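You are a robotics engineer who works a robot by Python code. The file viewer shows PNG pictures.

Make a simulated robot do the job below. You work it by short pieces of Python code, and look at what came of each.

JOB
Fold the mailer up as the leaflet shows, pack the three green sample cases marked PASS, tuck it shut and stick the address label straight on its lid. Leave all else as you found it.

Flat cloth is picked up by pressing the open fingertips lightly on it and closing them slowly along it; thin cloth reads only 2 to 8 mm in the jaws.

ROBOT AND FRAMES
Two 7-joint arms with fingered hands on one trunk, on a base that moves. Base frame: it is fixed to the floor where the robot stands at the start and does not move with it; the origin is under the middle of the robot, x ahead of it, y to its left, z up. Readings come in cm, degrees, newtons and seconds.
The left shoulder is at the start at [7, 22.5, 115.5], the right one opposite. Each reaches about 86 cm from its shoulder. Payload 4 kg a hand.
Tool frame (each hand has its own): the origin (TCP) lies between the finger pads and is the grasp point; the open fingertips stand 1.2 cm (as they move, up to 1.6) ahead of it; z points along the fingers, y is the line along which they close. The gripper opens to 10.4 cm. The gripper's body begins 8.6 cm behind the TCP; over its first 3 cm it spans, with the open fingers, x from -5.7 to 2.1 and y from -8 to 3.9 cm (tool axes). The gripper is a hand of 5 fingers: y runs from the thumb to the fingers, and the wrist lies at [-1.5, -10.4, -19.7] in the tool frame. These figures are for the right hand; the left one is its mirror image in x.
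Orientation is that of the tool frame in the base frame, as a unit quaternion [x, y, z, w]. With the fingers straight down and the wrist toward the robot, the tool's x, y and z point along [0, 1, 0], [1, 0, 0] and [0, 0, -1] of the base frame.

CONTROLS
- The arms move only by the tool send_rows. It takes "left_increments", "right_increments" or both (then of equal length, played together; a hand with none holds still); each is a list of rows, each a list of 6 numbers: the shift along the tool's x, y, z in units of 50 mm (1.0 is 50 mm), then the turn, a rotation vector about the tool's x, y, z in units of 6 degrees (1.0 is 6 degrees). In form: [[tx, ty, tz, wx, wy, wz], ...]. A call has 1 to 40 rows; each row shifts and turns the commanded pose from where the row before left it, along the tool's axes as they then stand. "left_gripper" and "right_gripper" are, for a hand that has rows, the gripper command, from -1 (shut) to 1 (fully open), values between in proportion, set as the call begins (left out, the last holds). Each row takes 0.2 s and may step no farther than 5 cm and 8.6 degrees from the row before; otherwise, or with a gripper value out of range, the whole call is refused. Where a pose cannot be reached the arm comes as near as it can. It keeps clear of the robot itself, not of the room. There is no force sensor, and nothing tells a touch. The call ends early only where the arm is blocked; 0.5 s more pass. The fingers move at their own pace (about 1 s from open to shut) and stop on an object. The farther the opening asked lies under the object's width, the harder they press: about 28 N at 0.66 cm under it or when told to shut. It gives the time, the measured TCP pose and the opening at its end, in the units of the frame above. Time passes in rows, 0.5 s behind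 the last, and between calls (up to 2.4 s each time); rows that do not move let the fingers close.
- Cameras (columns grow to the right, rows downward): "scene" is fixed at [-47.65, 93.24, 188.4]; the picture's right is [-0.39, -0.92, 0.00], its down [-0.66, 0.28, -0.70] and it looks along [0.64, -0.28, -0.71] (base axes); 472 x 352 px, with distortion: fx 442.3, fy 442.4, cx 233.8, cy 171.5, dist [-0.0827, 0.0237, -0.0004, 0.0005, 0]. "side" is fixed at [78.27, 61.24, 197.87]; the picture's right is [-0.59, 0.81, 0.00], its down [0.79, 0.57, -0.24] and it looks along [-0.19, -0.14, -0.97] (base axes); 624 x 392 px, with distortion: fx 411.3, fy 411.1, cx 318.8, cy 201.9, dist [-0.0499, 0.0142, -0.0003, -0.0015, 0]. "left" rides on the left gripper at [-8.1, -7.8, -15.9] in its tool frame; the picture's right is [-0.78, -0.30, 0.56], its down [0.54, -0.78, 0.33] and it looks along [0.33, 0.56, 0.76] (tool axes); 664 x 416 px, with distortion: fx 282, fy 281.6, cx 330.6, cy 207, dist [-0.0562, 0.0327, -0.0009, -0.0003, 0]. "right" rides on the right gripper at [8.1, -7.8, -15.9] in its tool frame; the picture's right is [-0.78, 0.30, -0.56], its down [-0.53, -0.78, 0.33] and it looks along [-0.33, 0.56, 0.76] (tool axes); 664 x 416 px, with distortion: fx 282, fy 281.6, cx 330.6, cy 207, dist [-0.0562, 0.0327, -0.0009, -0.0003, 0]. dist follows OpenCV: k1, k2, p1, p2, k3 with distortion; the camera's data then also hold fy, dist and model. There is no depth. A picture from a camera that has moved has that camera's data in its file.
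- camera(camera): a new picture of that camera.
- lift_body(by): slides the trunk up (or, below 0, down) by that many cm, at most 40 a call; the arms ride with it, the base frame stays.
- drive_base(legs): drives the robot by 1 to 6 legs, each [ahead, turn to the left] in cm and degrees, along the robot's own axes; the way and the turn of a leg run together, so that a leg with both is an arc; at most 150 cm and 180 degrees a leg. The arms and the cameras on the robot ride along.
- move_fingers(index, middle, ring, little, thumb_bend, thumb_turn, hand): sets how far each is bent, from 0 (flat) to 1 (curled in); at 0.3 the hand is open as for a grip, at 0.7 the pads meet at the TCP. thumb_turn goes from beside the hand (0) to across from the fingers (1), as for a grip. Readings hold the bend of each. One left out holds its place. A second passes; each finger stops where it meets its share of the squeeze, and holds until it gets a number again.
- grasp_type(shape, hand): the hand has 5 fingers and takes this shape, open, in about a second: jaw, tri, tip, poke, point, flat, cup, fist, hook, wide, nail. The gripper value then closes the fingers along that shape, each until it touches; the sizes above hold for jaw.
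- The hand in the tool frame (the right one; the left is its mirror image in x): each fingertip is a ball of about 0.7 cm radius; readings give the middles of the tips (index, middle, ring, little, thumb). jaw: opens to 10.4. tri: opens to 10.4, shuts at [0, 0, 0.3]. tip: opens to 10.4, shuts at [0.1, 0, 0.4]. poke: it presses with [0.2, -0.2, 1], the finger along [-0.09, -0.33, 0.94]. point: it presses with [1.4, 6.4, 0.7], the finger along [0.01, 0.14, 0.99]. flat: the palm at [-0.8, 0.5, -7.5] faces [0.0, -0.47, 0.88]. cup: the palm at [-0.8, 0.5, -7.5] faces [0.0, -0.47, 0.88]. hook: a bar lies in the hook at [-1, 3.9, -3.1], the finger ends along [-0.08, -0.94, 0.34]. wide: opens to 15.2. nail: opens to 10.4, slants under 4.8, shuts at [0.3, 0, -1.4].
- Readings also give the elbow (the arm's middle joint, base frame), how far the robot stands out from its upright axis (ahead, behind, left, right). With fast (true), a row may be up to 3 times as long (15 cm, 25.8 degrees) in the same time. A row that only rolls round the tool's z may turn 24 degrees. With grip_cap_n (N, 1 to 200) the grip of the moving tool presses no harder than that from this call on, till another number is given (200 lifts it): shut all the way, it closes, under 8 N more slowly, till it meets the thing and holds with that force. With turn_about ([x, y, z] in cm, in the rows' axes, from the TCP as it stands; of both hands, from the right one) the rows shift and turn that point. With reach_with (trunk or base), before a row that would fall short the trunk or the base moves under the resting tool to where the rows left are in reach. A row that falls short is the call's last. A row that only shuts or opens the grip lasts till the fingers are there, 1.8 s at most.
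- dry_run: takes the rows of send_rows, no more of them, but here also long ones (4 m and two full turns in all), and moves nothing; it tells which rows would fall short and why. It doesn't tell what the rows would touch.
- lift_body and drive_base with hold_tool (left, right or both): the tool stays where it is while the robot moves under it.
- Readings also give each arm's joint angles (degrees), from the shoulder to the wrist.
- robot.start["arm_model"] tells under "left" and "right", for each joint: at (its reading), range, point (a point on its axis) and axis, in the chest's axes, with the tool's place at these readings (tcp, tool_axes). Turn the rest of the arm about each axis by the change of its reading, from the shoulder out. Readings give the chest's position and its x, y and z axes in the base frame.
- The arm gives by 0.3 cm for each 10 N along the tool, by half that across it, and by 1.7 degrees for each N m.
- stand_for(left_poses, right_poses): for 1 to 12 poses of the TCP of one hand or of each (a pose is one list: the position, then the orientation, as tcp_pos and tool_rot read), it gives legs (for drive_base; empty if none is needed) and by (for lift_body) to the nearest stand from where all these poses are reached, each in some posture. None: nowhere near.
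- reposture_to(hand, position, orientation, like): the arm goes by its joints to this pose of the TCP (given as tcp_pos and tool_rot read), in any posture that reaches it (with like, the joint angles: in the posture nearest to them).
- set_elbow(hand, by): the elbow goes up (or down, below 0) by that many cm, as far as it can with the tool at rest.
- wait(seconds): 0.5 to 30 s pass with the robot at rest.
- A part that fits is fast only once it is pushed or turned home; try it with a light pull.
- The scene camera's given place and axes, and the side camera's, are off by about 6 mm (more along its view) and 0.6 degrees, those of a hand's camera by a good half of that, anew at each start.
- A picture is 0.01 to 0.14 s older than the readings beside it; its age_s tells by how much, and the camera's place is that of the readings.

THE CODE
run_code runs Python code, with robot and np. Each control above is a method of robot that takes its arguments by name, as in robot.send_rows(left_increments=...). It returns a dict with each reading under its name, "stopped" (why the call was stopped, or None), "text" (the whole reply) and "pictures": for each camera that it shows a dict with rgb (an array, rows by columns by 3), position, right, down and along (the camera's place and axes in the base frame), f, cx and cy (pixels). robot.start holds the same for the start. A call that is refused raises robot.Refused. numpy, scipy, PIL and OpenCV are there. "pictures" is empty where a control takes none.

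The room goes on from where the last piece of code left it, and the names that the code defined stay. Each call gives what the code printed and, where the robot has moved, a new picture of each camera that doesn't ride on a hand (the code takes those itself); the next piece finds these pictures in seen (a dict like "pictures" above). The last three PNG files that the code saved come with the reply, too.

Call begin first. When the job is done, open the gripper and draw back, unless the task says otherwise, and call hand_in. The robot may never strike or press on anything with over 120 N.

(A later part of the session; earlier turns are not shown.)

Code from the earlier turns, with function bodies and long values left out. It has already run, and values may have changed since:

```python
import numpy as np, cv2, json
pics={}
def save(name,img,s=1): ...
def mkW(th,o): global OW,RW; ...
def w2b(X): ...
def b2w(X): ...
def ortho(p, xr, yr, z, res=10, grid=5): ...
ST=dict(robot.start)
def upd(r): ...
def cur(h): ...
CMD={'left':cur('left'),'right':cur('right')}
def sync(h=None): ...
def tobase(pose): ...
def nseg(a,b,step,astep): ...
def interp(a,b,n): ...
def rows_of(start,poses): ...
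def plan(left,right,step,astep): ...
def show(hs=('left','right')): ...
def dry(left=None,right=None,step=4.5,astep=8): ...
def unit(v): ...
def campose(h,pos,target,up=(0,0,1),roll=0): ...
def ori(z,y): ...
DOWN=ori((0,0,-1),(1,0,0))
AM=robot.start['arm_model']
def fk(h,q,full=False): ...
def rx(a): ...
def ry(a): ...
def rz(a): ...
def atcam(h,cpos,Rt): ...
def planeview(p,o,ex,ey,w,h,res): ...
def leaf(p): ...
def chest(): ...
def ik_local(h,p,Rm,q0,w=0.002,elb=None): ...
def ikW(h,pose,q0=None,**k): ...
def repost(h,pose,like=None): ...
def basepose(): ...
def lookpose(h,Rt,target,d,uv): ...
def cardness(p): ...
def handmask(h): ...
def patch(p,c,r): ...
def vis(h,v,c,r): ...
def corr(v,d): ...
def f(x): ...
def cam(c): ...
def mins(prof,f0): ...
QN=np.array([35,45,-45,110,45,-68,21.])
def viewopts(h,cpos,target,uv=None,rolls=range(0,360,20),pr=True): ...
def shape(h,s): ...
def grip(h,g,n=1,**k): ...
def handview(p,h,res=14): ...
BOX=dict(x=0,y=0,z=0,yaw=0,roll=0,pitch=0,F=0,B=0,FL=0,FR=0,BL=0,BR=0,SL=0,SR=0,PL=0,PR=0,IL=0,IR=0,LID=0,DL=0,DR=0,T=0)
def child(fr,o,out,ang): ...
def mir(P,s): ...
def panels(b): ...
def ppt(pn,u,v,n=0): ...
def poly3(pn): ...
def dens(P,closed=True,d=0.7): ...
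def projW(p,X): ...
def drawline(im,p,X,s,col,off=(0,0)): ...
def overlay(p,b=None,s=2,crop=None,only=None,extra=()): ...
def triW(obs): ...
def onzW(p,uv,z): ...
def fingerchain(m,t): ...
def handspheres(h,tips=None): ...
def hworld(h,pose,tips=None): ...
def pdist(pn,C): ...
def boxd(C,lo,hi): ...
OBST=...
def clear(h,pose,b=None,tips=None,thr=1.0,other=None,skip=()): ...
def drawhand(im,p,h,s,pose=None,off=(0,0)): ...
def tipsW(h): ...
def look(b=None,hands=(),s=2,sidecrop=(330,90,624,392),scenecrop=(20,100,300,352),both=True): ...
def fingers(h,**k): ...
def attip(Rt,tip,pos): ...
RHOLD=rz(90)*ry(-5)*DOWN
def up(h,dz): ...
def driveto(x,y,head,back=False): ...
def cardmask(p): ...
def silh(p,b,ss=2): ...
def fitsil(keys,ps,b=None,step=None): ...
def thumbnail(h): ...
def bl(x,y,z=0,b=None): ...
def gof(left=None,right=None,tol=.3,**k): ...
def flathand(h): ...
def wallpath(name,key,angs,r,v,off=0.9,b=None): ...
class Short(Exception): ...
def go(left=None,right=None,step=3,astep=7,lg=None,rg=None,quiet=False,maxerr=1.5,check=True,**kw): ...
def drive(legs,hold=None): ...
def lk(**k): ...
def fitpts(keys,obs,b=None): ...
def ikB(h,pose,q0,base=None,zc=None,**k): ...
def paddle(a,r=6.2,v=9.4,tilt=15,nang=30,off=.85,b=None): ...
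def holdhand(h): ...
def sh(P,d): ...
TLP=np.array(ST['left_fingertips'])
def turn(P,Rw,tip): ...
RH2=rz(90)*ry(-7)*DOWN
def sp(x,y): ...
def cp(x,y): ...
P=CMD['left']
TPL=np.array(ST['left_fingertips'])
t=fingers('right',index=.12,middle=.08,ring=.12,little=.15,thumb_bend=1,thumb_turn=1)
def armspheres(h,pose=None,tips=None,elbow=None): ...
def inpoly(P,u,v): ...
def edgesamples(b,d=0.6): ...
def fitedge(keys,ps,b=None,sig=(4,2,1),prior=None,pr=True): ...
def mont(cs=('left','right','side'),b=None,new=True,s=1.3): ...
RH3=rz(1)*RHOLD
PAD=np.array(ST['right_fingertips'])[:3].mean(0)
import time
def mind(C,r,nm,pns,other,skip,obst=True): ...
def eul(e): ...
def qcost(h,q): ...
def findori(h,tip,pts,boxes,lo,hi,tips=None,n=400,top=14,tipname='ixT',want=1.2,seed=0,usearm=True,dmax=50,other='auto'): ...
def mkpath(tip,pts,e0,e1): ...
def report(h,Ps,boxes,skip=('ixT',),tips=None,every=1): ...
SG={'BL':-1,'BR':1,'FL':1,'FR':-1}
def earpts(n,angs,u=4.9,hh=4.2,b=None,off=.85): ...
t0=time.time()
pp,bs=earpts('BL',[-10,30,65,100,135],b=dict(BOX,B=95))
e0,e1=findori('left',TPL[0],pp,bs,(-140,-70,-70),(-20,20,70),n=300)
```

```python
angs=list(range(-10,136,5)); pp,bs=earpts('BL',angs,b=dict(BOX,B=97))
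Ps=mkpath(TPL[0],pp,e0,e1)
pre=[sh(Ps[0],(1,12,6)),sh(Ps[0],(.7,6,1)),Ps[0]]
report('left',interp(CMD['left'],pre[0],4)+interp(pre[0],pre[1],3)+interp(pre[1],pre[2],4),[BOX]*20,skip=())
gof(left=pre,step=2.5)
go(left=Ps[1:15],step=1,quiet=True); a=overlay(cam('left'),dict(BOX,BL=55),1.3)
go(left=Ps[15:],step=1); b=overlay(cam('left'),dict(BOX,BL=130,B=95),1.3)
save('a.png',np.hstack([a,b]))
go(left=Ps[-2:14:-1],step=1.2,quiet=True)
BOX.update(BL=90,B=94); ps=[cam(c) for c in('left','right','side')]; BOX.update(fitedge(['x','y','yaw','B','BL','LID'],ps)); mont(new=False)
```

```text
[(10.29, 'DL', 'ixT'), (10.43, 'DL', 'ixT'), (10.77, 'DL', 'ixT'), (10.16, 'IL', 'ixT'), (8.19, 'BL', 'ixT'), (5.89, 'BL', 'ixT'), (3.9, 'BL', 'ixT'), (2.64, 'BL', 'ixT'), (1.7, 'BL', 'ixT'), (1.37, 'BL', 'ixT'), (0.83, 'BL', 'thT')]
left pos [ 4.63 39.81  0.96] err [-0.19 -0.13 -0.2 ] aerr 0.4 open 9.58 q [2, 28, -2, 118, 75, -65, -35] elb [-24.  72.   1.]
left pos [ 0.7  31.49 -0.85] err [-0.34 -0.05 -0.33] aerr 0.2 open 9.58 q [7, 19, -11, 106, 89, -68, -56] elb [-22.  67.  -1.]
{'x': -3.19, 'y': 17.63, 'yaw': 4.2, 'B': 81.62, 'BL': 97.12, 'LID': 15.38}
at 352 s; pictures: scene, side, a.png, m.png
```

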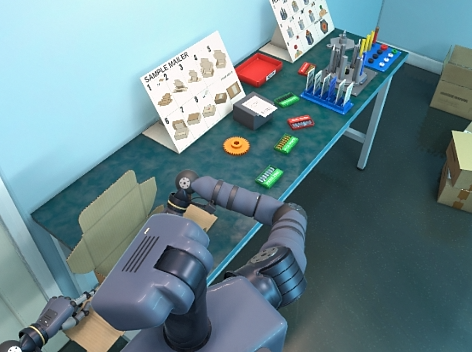

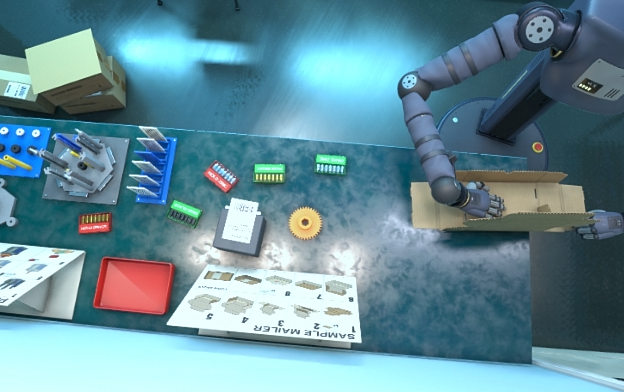

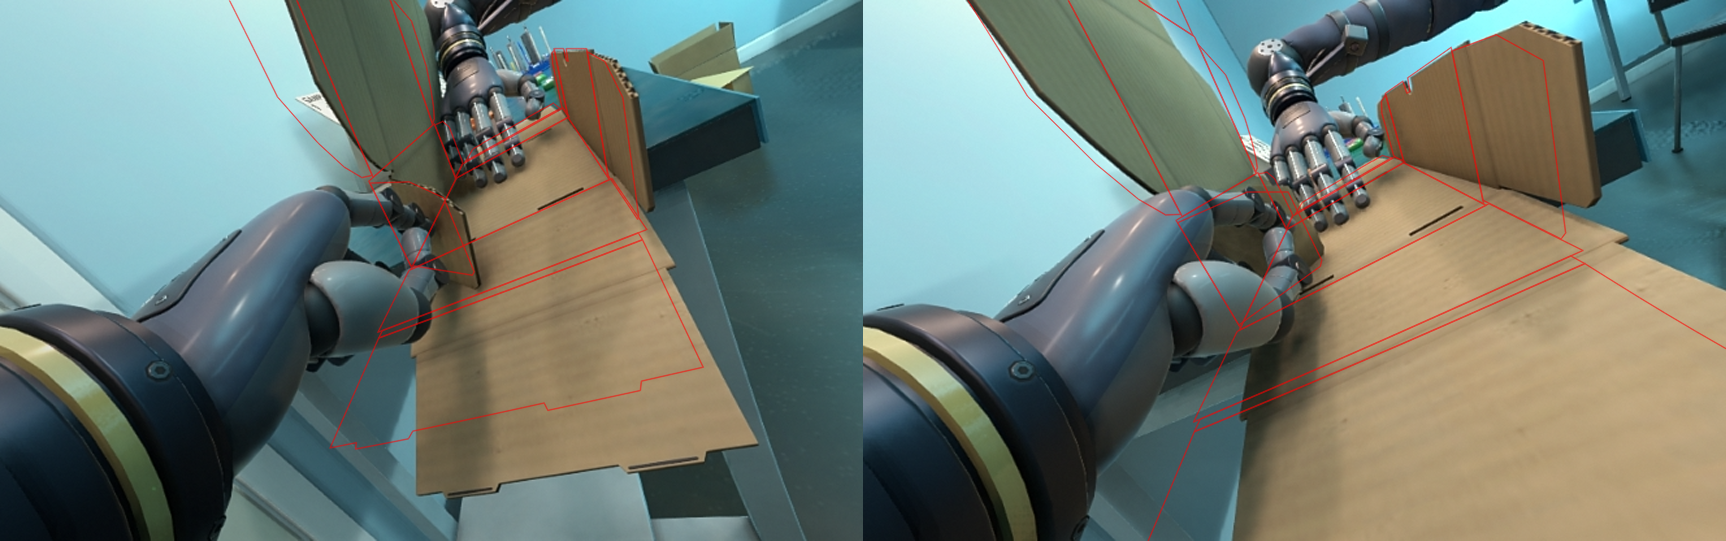

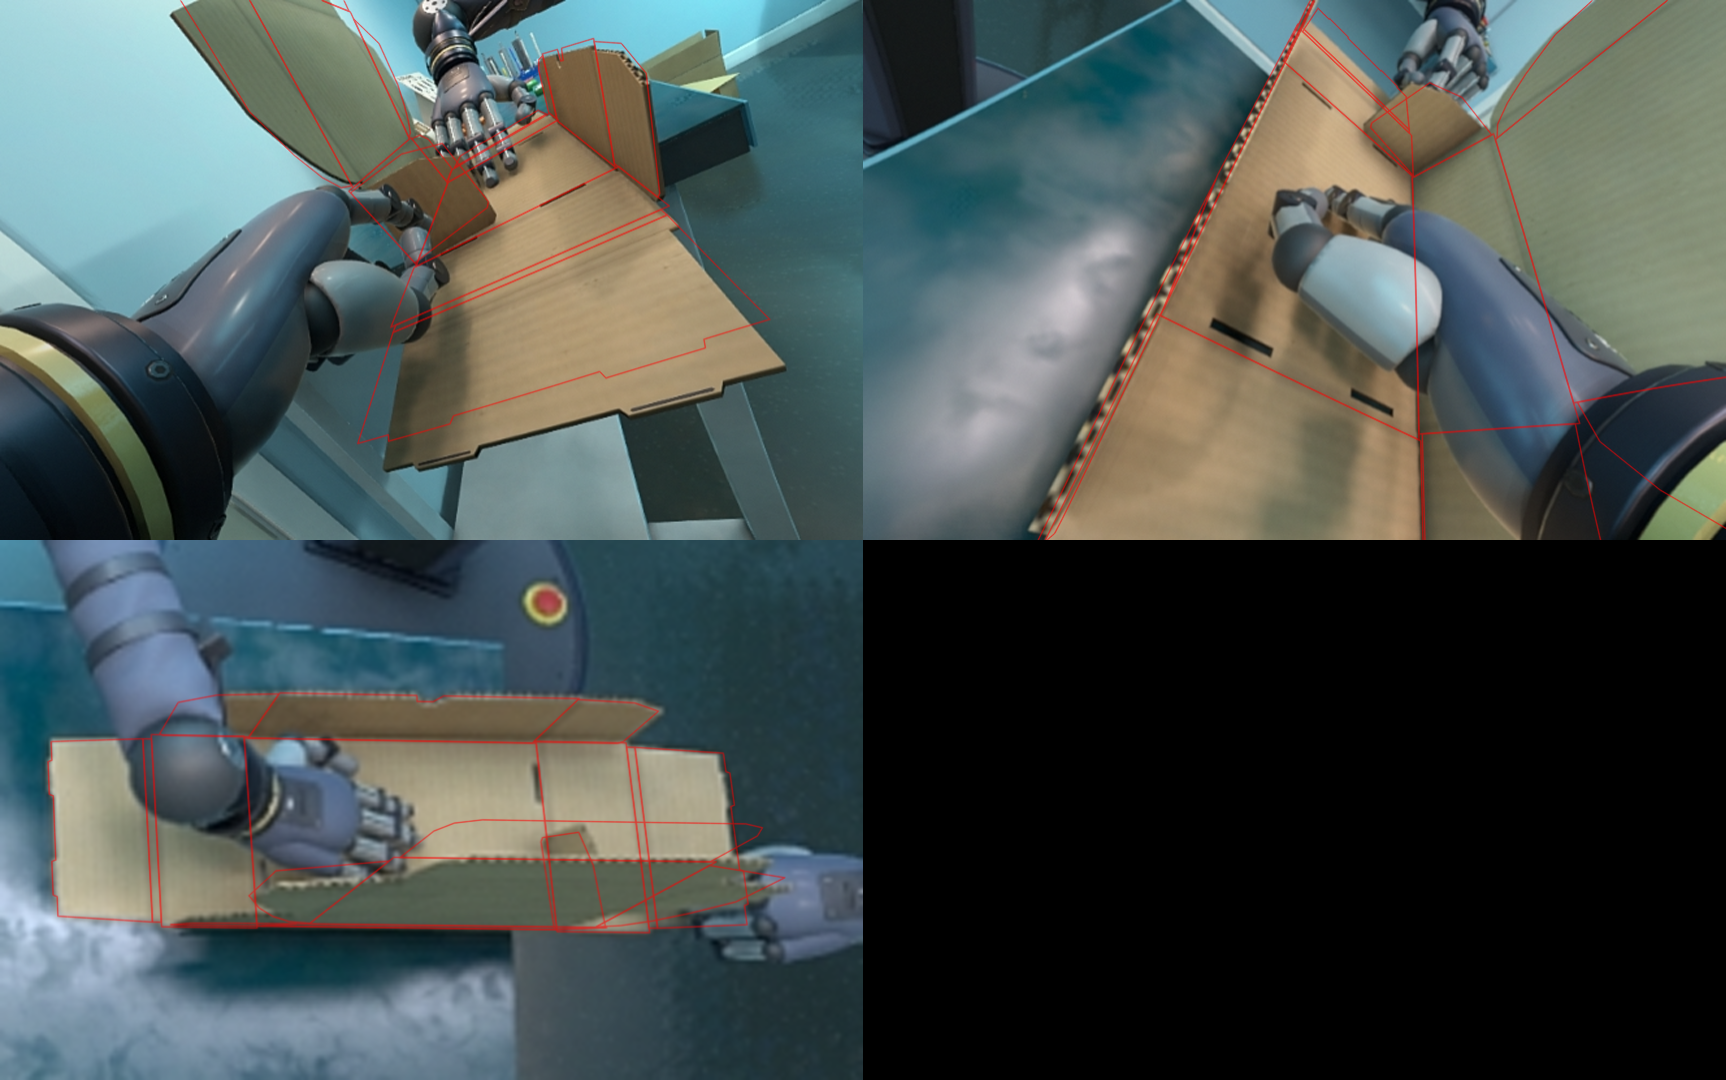

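```python
BOX.update(B=86,LID=3,SL=-8,BL=92); BOX.update(fitedge(['x','y','yaw','B','BL','SL','F'],ps))
pp,bs=earpts('FL',[-10,30,65,100,135],b=dict(BOX,F=86))
e0,e1=findori('left',TPL[0],pp,bs,(-140,-70,-70),(20,30,70),n=300)
report('left',mkpath(TPL[0],pp,e0,e1),bs,skip=('ixT','ix')); mont(('left','right'),new=False)
```

```text
{'x': -3.23, 'y': 18.0, 'yaw': 4.1, 'B': 86.75, 'BL': 95.0, 'SL': -5.0, 'F': 79.38}
(np.float64(0.82), np.float64(0.12), array([-127.,  -38.,   60.]), array([-129.,  -18.,   58.]), [[-3, 67, -50, 129, 14, 24, -23], [24, 69, -65, 127, 4, 15, -6], [53, 60, -88, 130, 7, -2, -7]])
(np.float64(1.2), np.float64(0.13), array([-118.,  -39.,   30.]), array([-78., -47.,  17.]), [[-19, 27, -1, 130, 97, -66, -91], [-20, 20, 0, 130, 88, -56, -81], [-28, 3, -8, 133, 66, -46, -75]])
(np.float64(1.47), np.float64(0.09), array([-111.,  -23.,   69.]), array([-140.,  -29.,   61.]), [[-41, 46, -21, 143, -8, 3, -36], [2, 64, -44, 130, -5, 12, -8], [37, 55, -71, 116, -18, 23, 19]])
(np.float64(1.61), np.float64(0.46), array([-52., -53., -16.]), array([-73., -29.,  -9.]), [[-33, 52, -32, 133, 29, 15, -3], [-7, 62, -40, 135, 42, -4, 6], [17, 52, -48, 135, 52, -32, 3]])
[(1.14, 'IL', 'th'), (2.03, 'IL', 'th'), (2.79, 'IL', 'th'), (3.33, 'SL', 'th'), (2.48, 'BL', 'mi')]
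at 352 s; pictures: m.png
```

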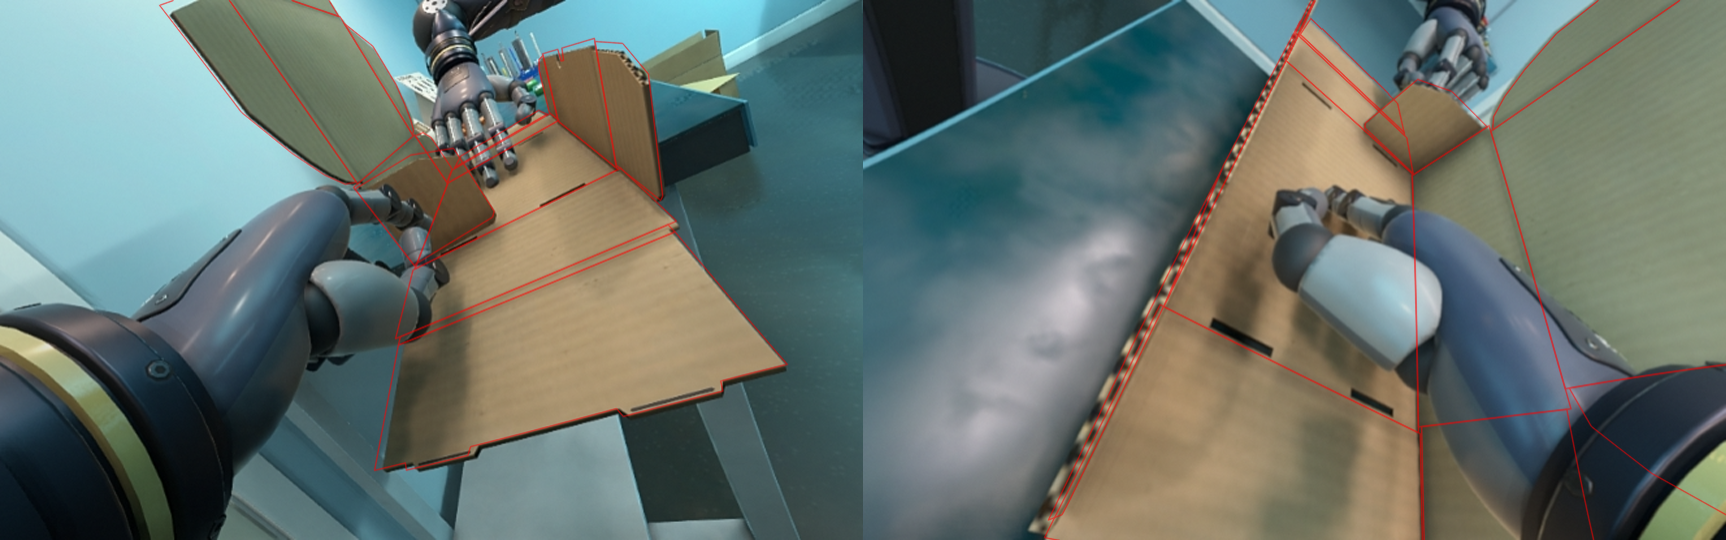

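```python
e0,e1=findori('left',TPL[0],pp,bs,(-135,-50,0),(-70,0,45),n=250,seed=1)
angs=list(range(-10,131,5)); pp,bs=earpts('FL',angs,b=dict(BOX,F=87))
Ps=mkpath(TPL[0],pp,e0,e1)
pre=[sh(CMD['left'],(0,7,7)),sh(Ps[0],(0,9,9)),sh(Ps[0],(-1.8,7,4)),sh(Ps[0],(-1.8,0,0))]
report('left',interp(CMD['left'],pre[0],4)+interp(pre[0],pre[1],3)+interp(pre[1],pre[2],3)+interp(pre[2],pre[3],4),[BOX]*20,skip=())
dry(left=pre+Ps[::3])
```

```text
(np.float64(0.76), np.float64(0.06), array([-125.,  -28.,   20.]), array([-111.,  -34.,   29.]), [[2, 41, -17, 128, 97, -68, -75], [2, 38, -14, 123, 96, -63, -77], [-1, 29, -19, 126, 80, -54, -72]])
(np.float64(0.79), np.float64(0.09), array([-116.,  -45.,   33.]), array([-101.,  -40.,   10.]), [[21, 71, -71, 127, 9, 23, 8], [44, 68, -84, 122, 1, 21, 34], [60, 58, -98, 121, 2, 11, 46]])
(np.float64(0.87), np.float64(0.04), array([-101.,  -44.,   24.]), array([-97., -44.,   9.]), [[6, 72, -59, 134, 22, 13, -1], [37, 69, -79, 125, 11, 16, 26], [49, 59, -89, 121, 11, 11, 34]])
(np.float64(0.97), np.float64(0.02), array([-83., -49.,   2.]), array([-82., -45.,   7.]), [[-32, 17, 3, 131, 97, -59, -80], [-22, 18, 1, 128, 90, -57, -72], [-18, 11, -8, 129, 74, -55, -65]])
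[(4.35, 'DL', 'ix'), (4.48, 'DL', 'ix'), (4.91, 'DL', 'ix'), (5.44, 'DL', 'ix'), (8.83, 'DL', 'ixT'), (8.92, 'FL', 'ixT'), (9.41, 'FL', 'ixT'), (7.8, 'FL', 'ixT'), (6.33, 'FL', 'ixT'), (5.12, 'FL', 'ixT'), (3.38, 'FL', 'ixT'), (2.04, 'FL', 'ixT'), (1.76, 'FL', 'ix'), (1.21, 'FL', 'thT')]
every row is in reach
left fingertips at the last pose, as now bent (base frame): [[16.6, 95.4, 84.6], [14.4, 104.3, 86.0], [15.3, 105.4, 86.8], [16.0, 106.0, 87.6], [14.4, 98.9, 84.8]]
at 352 s; pictures: scene, side
```

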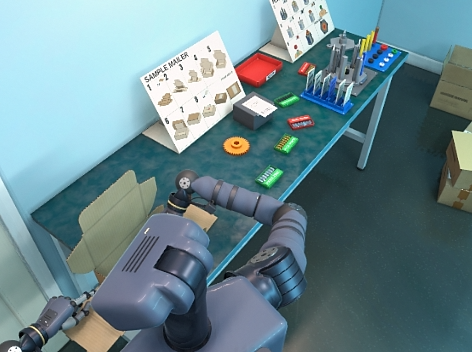

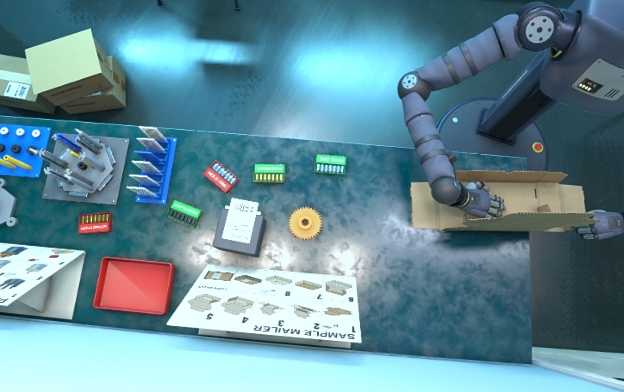

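```python
go(right=sh(CMD['right'],(0,0,-.3)),quiet=True)
gof(left=pre,step=2.5)
go(left=Ps[:15],step=1,quiet=True); a=overlay(cam('right'),dict(BOX,FL=55,F=87),1.3)
go(left=Ps[15:],step=1); b=overlay(cam('right'),dict(BOX,FL=128,F=87),1.3)
save('a.png',np.hstack([a,b]))
go(left=Ps[-2:14:-1],step=1.2,quiet=True)
BOX.update(FL=88,F=86); ps=[cam(c) for c in('left','right','side')]
BOX.update(fitsil(['x','y','yaw'],[ps[2]])); BOX.update(fitedge(['x','y','yaw','F','FL','B','BL','SL'],ps)); mont(new=False)
```

```text
left pos [-11.16  36.94   1.37] err [-0.19 -0.14 -0.24] aerr 0.4 open 9.58 q [-4, 27, -8, 130, 89, -82, -74] elb [-28.  73.  -0.]
left pos [-4.07 31.04  1.32] err [-0.15 -0.14 -0.19] aerr 0.3 open 0.01 q [-4, 16, -10, 125, 76, -66, -76] elb [-29.  67.  -2.]
{'x': -3.44, 'y': 17.92, 'yaw': 4.26} 2246
{'x': -3.37, 'y': 17.92, 'yaw': 3.96, 'F': 81.5, 'FL': 109.38, 'B': 86.38, 'BL': 95.38, 'SL': -6.5}
at 366 s; pictures: scene, side, a.png, m.png
```

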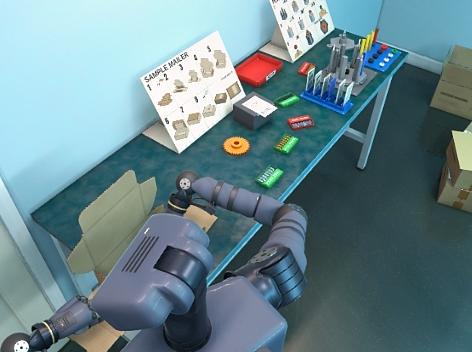

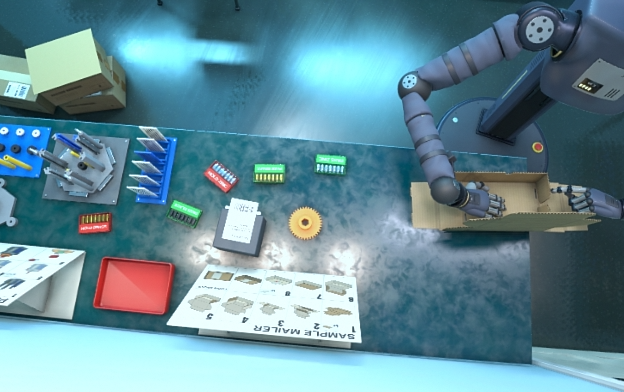

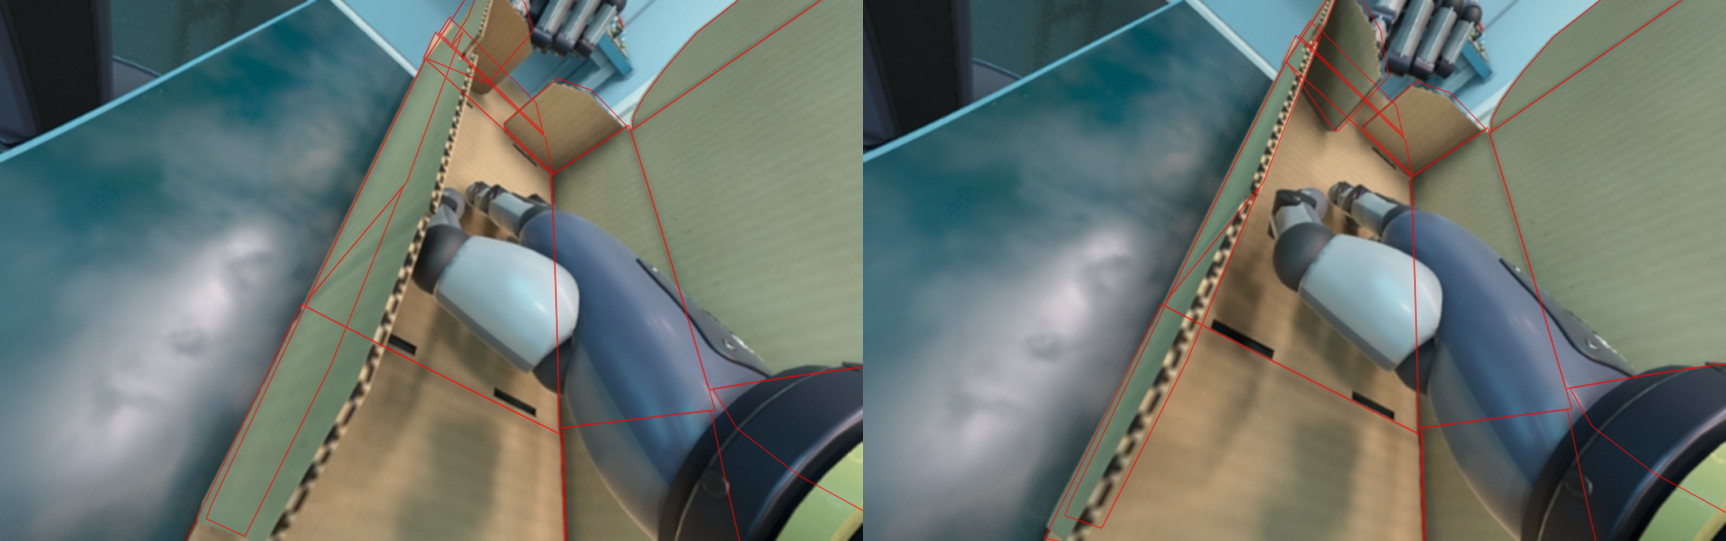

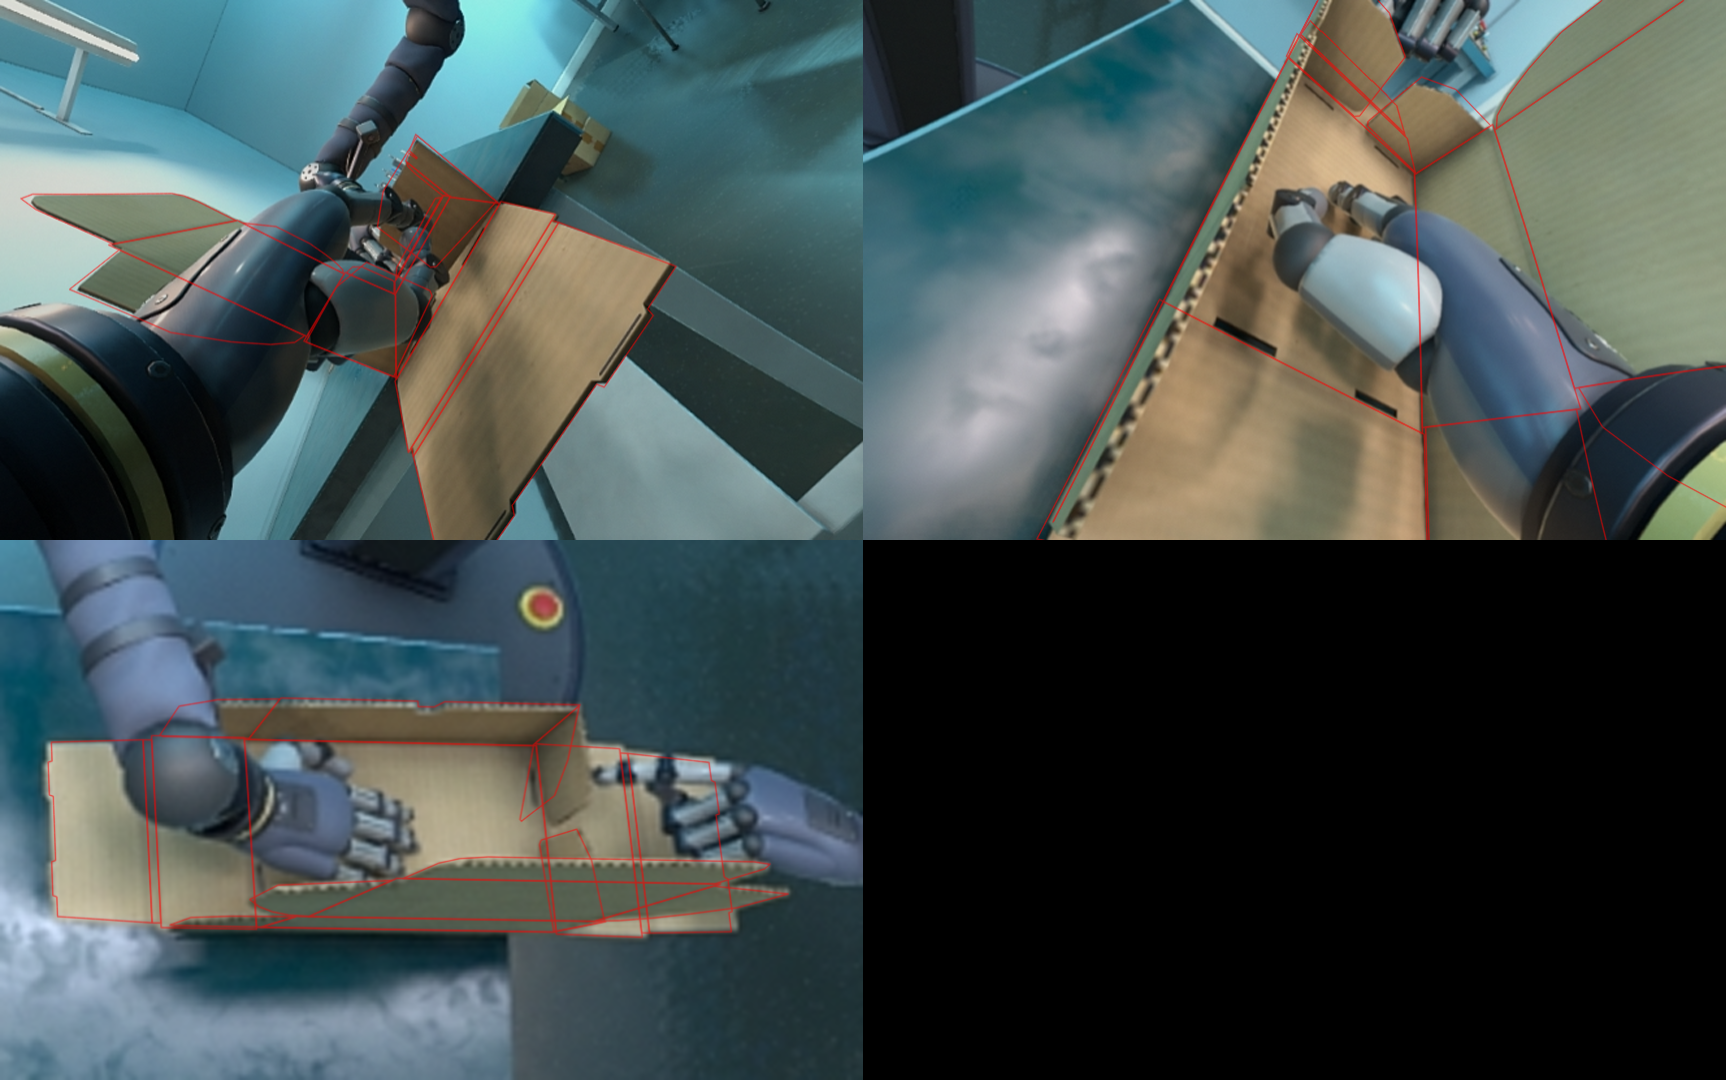

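```python
BOX.update(FL=86,F=84)
go(left=[sh(CMD['left'],(0,4,8)),(np.array([-6,34,20.]),rz(-80)*ry(-5)*DOWN)],step=3)
shape('left','jaw'); grip('left',0.5,2); JL=np.array(ST['left_fingertips']); print(JL)
go(right=[sh(CMD['right'],(0,0,2)),sh(CMD['right'],(-1,-8,9)),(np.array([-8,-8,20.]),rz(60)*DOWN)],step=2.5)
ps=[cam(c) for c in('left','right','side')]; BOX.update(fitedge(['x','y','yaw','F','FL','B','BL','SL'],ps)); mont(new=False)
LH=(bl(-1.2,2.5,1.05),rz(-80+BOX['yaw'])*DOWN)
print(clear('left',LH,BOX,thr=2.5,skip=('ixT','miT','riT','thT','ix','mi','ri')),clear('left',sh(LH,(0,0,9)),BOX,thr=2.5))
```

```text
left pos [-6.3  33.73 19.78] err [-0.3  -0.27 -0.22] aerr 0.3 open 0.01 q [56, 27, -30, 135, 76, -102, 18] elb [-2. 65. 15.]
[[-0.7   4.64  0.46]
 [ 1.06  4.67  0.35]
 [ 2.79  4.73 -0.01]
 [ 4.32  4.87 -1.43]
 [ 0.01 -4.72  0.31]]
right pos [-8.17 -7.8  19.98] err [-0.17  0.2  -0.02] aerr 0.3 open 4.86 q [58, 71, -32, 98, 112, -94, -46] elb [-39. -18.  25.]
{'x': -3.29, 'y': 17.7, 'yaw': 4.26, 'F': 83.25, 'FL': 85.62, 'B': 86.38, 'BL': 92.38, 'SL': -4.25}
{'table': ('th', 0.9), 'base': ('th', 0.7), 'B': ('li', 2.4), 'LID': ('li', 2.5)} {}
at 374 s; pictures: scene, side, m.png
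```

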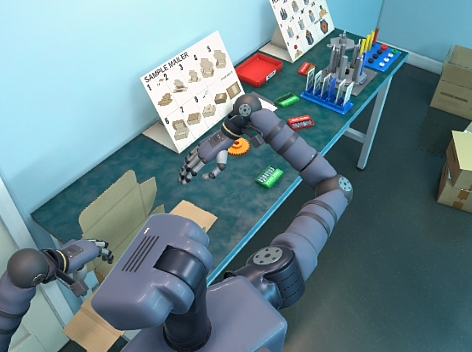

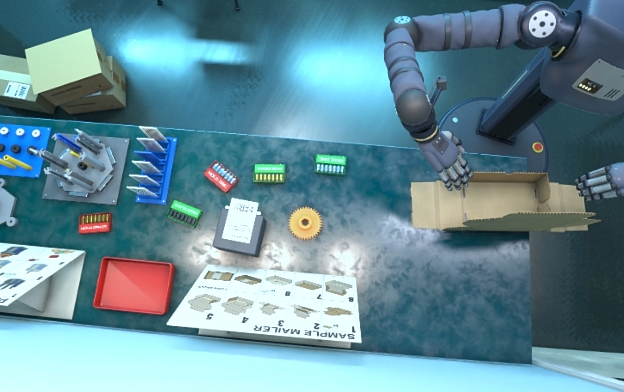

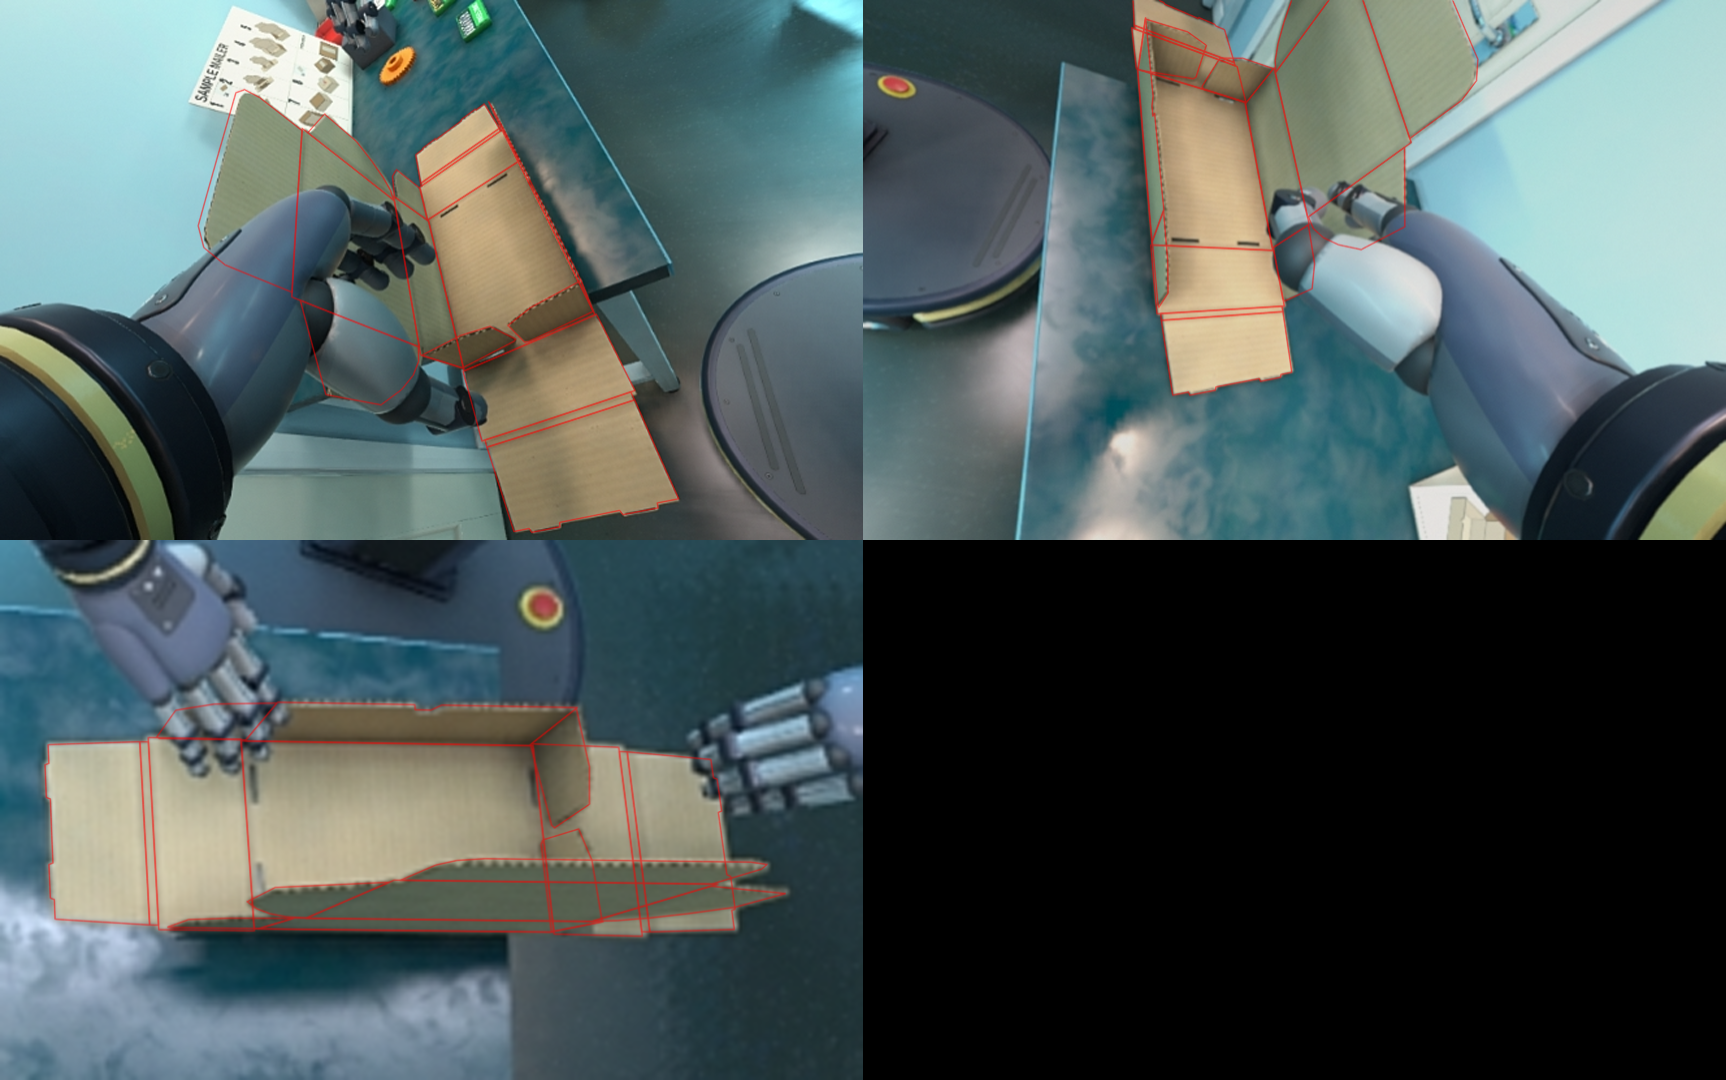

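```python
LH=(bl(-1.2,1.2,1.05),rz(-80+BOX['yaw'])*DOWN)
gof(left=[sh(LH,(0,2,12)),sh(LH,(0,0,1.2))],step=2.5)
go(left=sh(LH,(0,0,-.4)),step=.4); print(tipsW('left'))
shape('right','point'); upd(robot.wait(seconds=.5)); TPR=np.array(ST['right_fingertips']); print(TPR)
pp,bs=earpts('BR',[-10,30,65,100,130],b=dict(BOX,B=89))
eB=findori('right',TPR[0],pp,bs,(10,-55,-50),(110,10,50),n=300)
report('right',mkpath(TPR[0],pp,*eB),bs,skip=('ixT','ix'))
pp,bs=earpts('FR',[-10,30,65,100,130],b=dict(BOX,F=87,BR=88))
eF=findori('right',TPR[0],pp,bs,(20,-50,-50),(130,20,30),n=300)
report('right',mkpath(TPR[0],pp,*eF),bs,skip=('ixT','ix'))
```

```text
refix ['left']
left pos [-4.51 18.78  2.46] err [ 0.06 -0.03  0.21] aerr 0.5 open 7.93 q [50, 14, -62, 112, 45, -81, 18] elb [-5. 58.  9.]
left pos [-4.49 18.67  1.08] err [ 0.09 -0.14  0.43] aerr 0.3 open 7.88 q [48, 14, -63, 112, 44, -79, 17] elb [-5. 58.  9.]
[[-4.02 14.    0.63]
 [-2.26 14.52  0.76]
 [-0.61 14.78  1.09]
 [ 0.91 15.03  2.5 ]
 [-5.64 23.25  0.76]]
[[ 1.34  5.93  0.28]
 [-0.82 -0.65 -5.79]
 [-2.54 -1.02 -6.32]
 [-3.7  -1.02 -6.74]
 [ 1.77  3.1  -2.74]]
(np.float64(0.5), np.float64(0.06), array([17., -5., 32.]), array([ 10., -15.,  21.]), [[28, 47, -15, 91, 92, -74, -10], [5, 51, -1, 111, 87, -65, -6], [-2, 45, 0, 126, 67, -59, 5]])
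(np.float64(0.51), np.float64(0.11), array([ 33., -10.,  20.]), array([10., 10., 28.]), [[33, 45, -17, 86, 92, -79, -30], [22, 54, -13, 105, 88, -77, -5], [25, 51, -18, 116, 79, -81, 24]])
(np.float64(0.55), np.float64(0.11), array([28.,  8., 30.]), array([26., 10., 35.]), [[45, 43, -26, 78, 89, -92, -13], [34, 50, -21, 92, 94, -90, -6], [32, 48, -22, 100, 93, -88, 4]])
(np.float64(1.6), np.float64(0.13), array([56., -4., 21.]), array([43., -4., 36.]), [[53, 35, -25, 60, 89, -102, -52], [39, 42, -19, 77, 97, -100, -38], [32, 41, -17, 87, 99, -94, -24]])
[(0.63, 'BR', 'thT'), (0.88, 'BR', 'thT'), (1.15, 'BR', 'thT'), (1.2, 'FR', 'th'), (1.29, 'FR', 'th')]
(np.float64(1.06), np.float64(0.11), array([ 24., -41.,  17.]), array([ 42., -17.,  29.]), [[18, 96, -69, 111, 33, 45, 38], [38, 84, -67, 102, -14, 44, 94], [52, 76, -72, 102, -38, 54, 124]])
(np.float64(1.08), np.float64(0.11), array([ 36., -44.,   9.]), array([ 72., -24.,   9.]), [[17, 92, -64, 104, 22, 51, 42], [43, 77, -67, 92, -19, 58, 82], [57, 67, -72, 91, -38, 69, 97]])
(np.float64(2.87), np.float64(0.07), array([114., -41.,  -9.]), array([103., -26., -10.]), [[54, 50, -63, 55, 142, -115, -119], [58, 47, -62, 56, 138, -106, -115], [55, 55, -62, 79, 135, -87, -105]])
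(np.float64(2.89), np.float64(0.07), array([103., -45., -20.]), array([ 86., -41., -12.]), [[22, 41, -4, 66, 123, -115, -105], [26, 38, -6, 67, 119, -107, -100], [15, 37, -3, 85, 117, -94, -90]])
[(1.3, 'table', 'li'), (2.0, 'table', 'li'), (2.42, 'IR', 'li'), (2.45, 'FR', 'thT'), (1.11, 'FR', 'thT')]
at 382 s; pictures: scene, side
```

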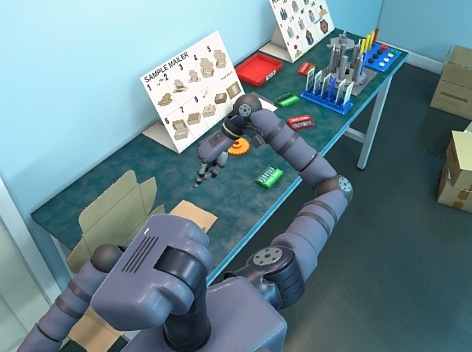

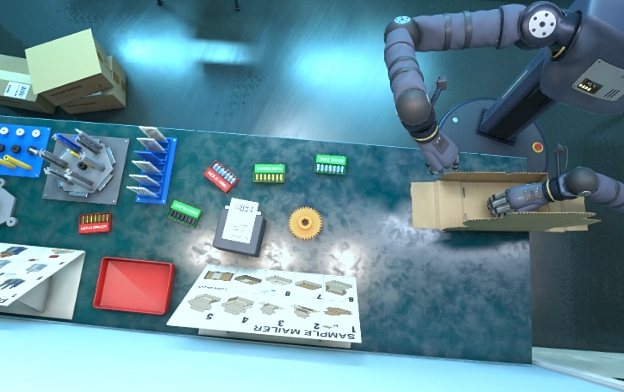

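```python
angs=list(range(-10,131,5)); pp,bs=earpts('BR',angs,b=dict(BOX,B=89))
Ps=mkpath(TPR[0],pp,*eB)
pre=[sh(Ps[0],(0,-10,9)),sh(Ps[0],(0,-6,1)),Ps[0]]
report('right',interp(CMD['right'],pre[0],4)+interp(pre[0],pre[1],3)+interp(pre[1],pre[2],4),[BOX]*20,skip=())
gof(right=pre,step=2.5)
go(right=Ps[1:15],step=1,quiet=True); a=overlay(cam('left'),dict(BOX,BR=55),1.3)
go(right=Ps[15:],step=1); b=overlay(cam('left'),dict(BOX,BR=127),1.3)
save('a.png',np.hstack([a,b]))
go(right=Ps[-2:14:-1],step=1.2,quiet=True)
BOX.update(BR=88); ps=[cam(c) for c in('left','right','side')]
BOX.update(fitedge(['x','y','yaw','F','B','BR'],ps)); mont(new=False)
```

```text
[(9.14, 'DR', 'ix'), (7.28, 'DR', 'ixT'), (7.01, 'DR', 'ixT'), (8.42, 'DR', 'ixT'), (7.4, 'BR', 'ixT'), (4.88, 'BR', 'ixT'), (3.09, 'BR', 'ixT'), (1.73, 'BR', 'ixT'), (0.71, 'BR', 'ixT'), (0.6, 'BR', 'ix'), (0.56, 'BR', 'ix')]
right pos [ 1.54 -0.41  3.11] err [-0.2  -0.01 -0.07] aerr 0.1 open 0.0 q [40, 60, -40, 90, 108, -59, -14] elb [-37. -16.  17.]
right pos [-4.86  6.9   2.4 ] err [ 0.02 -0.04 -0.13] aerr 0.2 open 9.61 q [24, 76, -43, 125, 70, -27, 23] elb [-46. -17.  22.]
{'x': -3.14, 'y': 17.74, 'yaw': 4.76, 'F': 73.88, 'B': 78.5, 'BR': 76.0}
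at 395 s; pictures: scene, side, a.png, m.png
```

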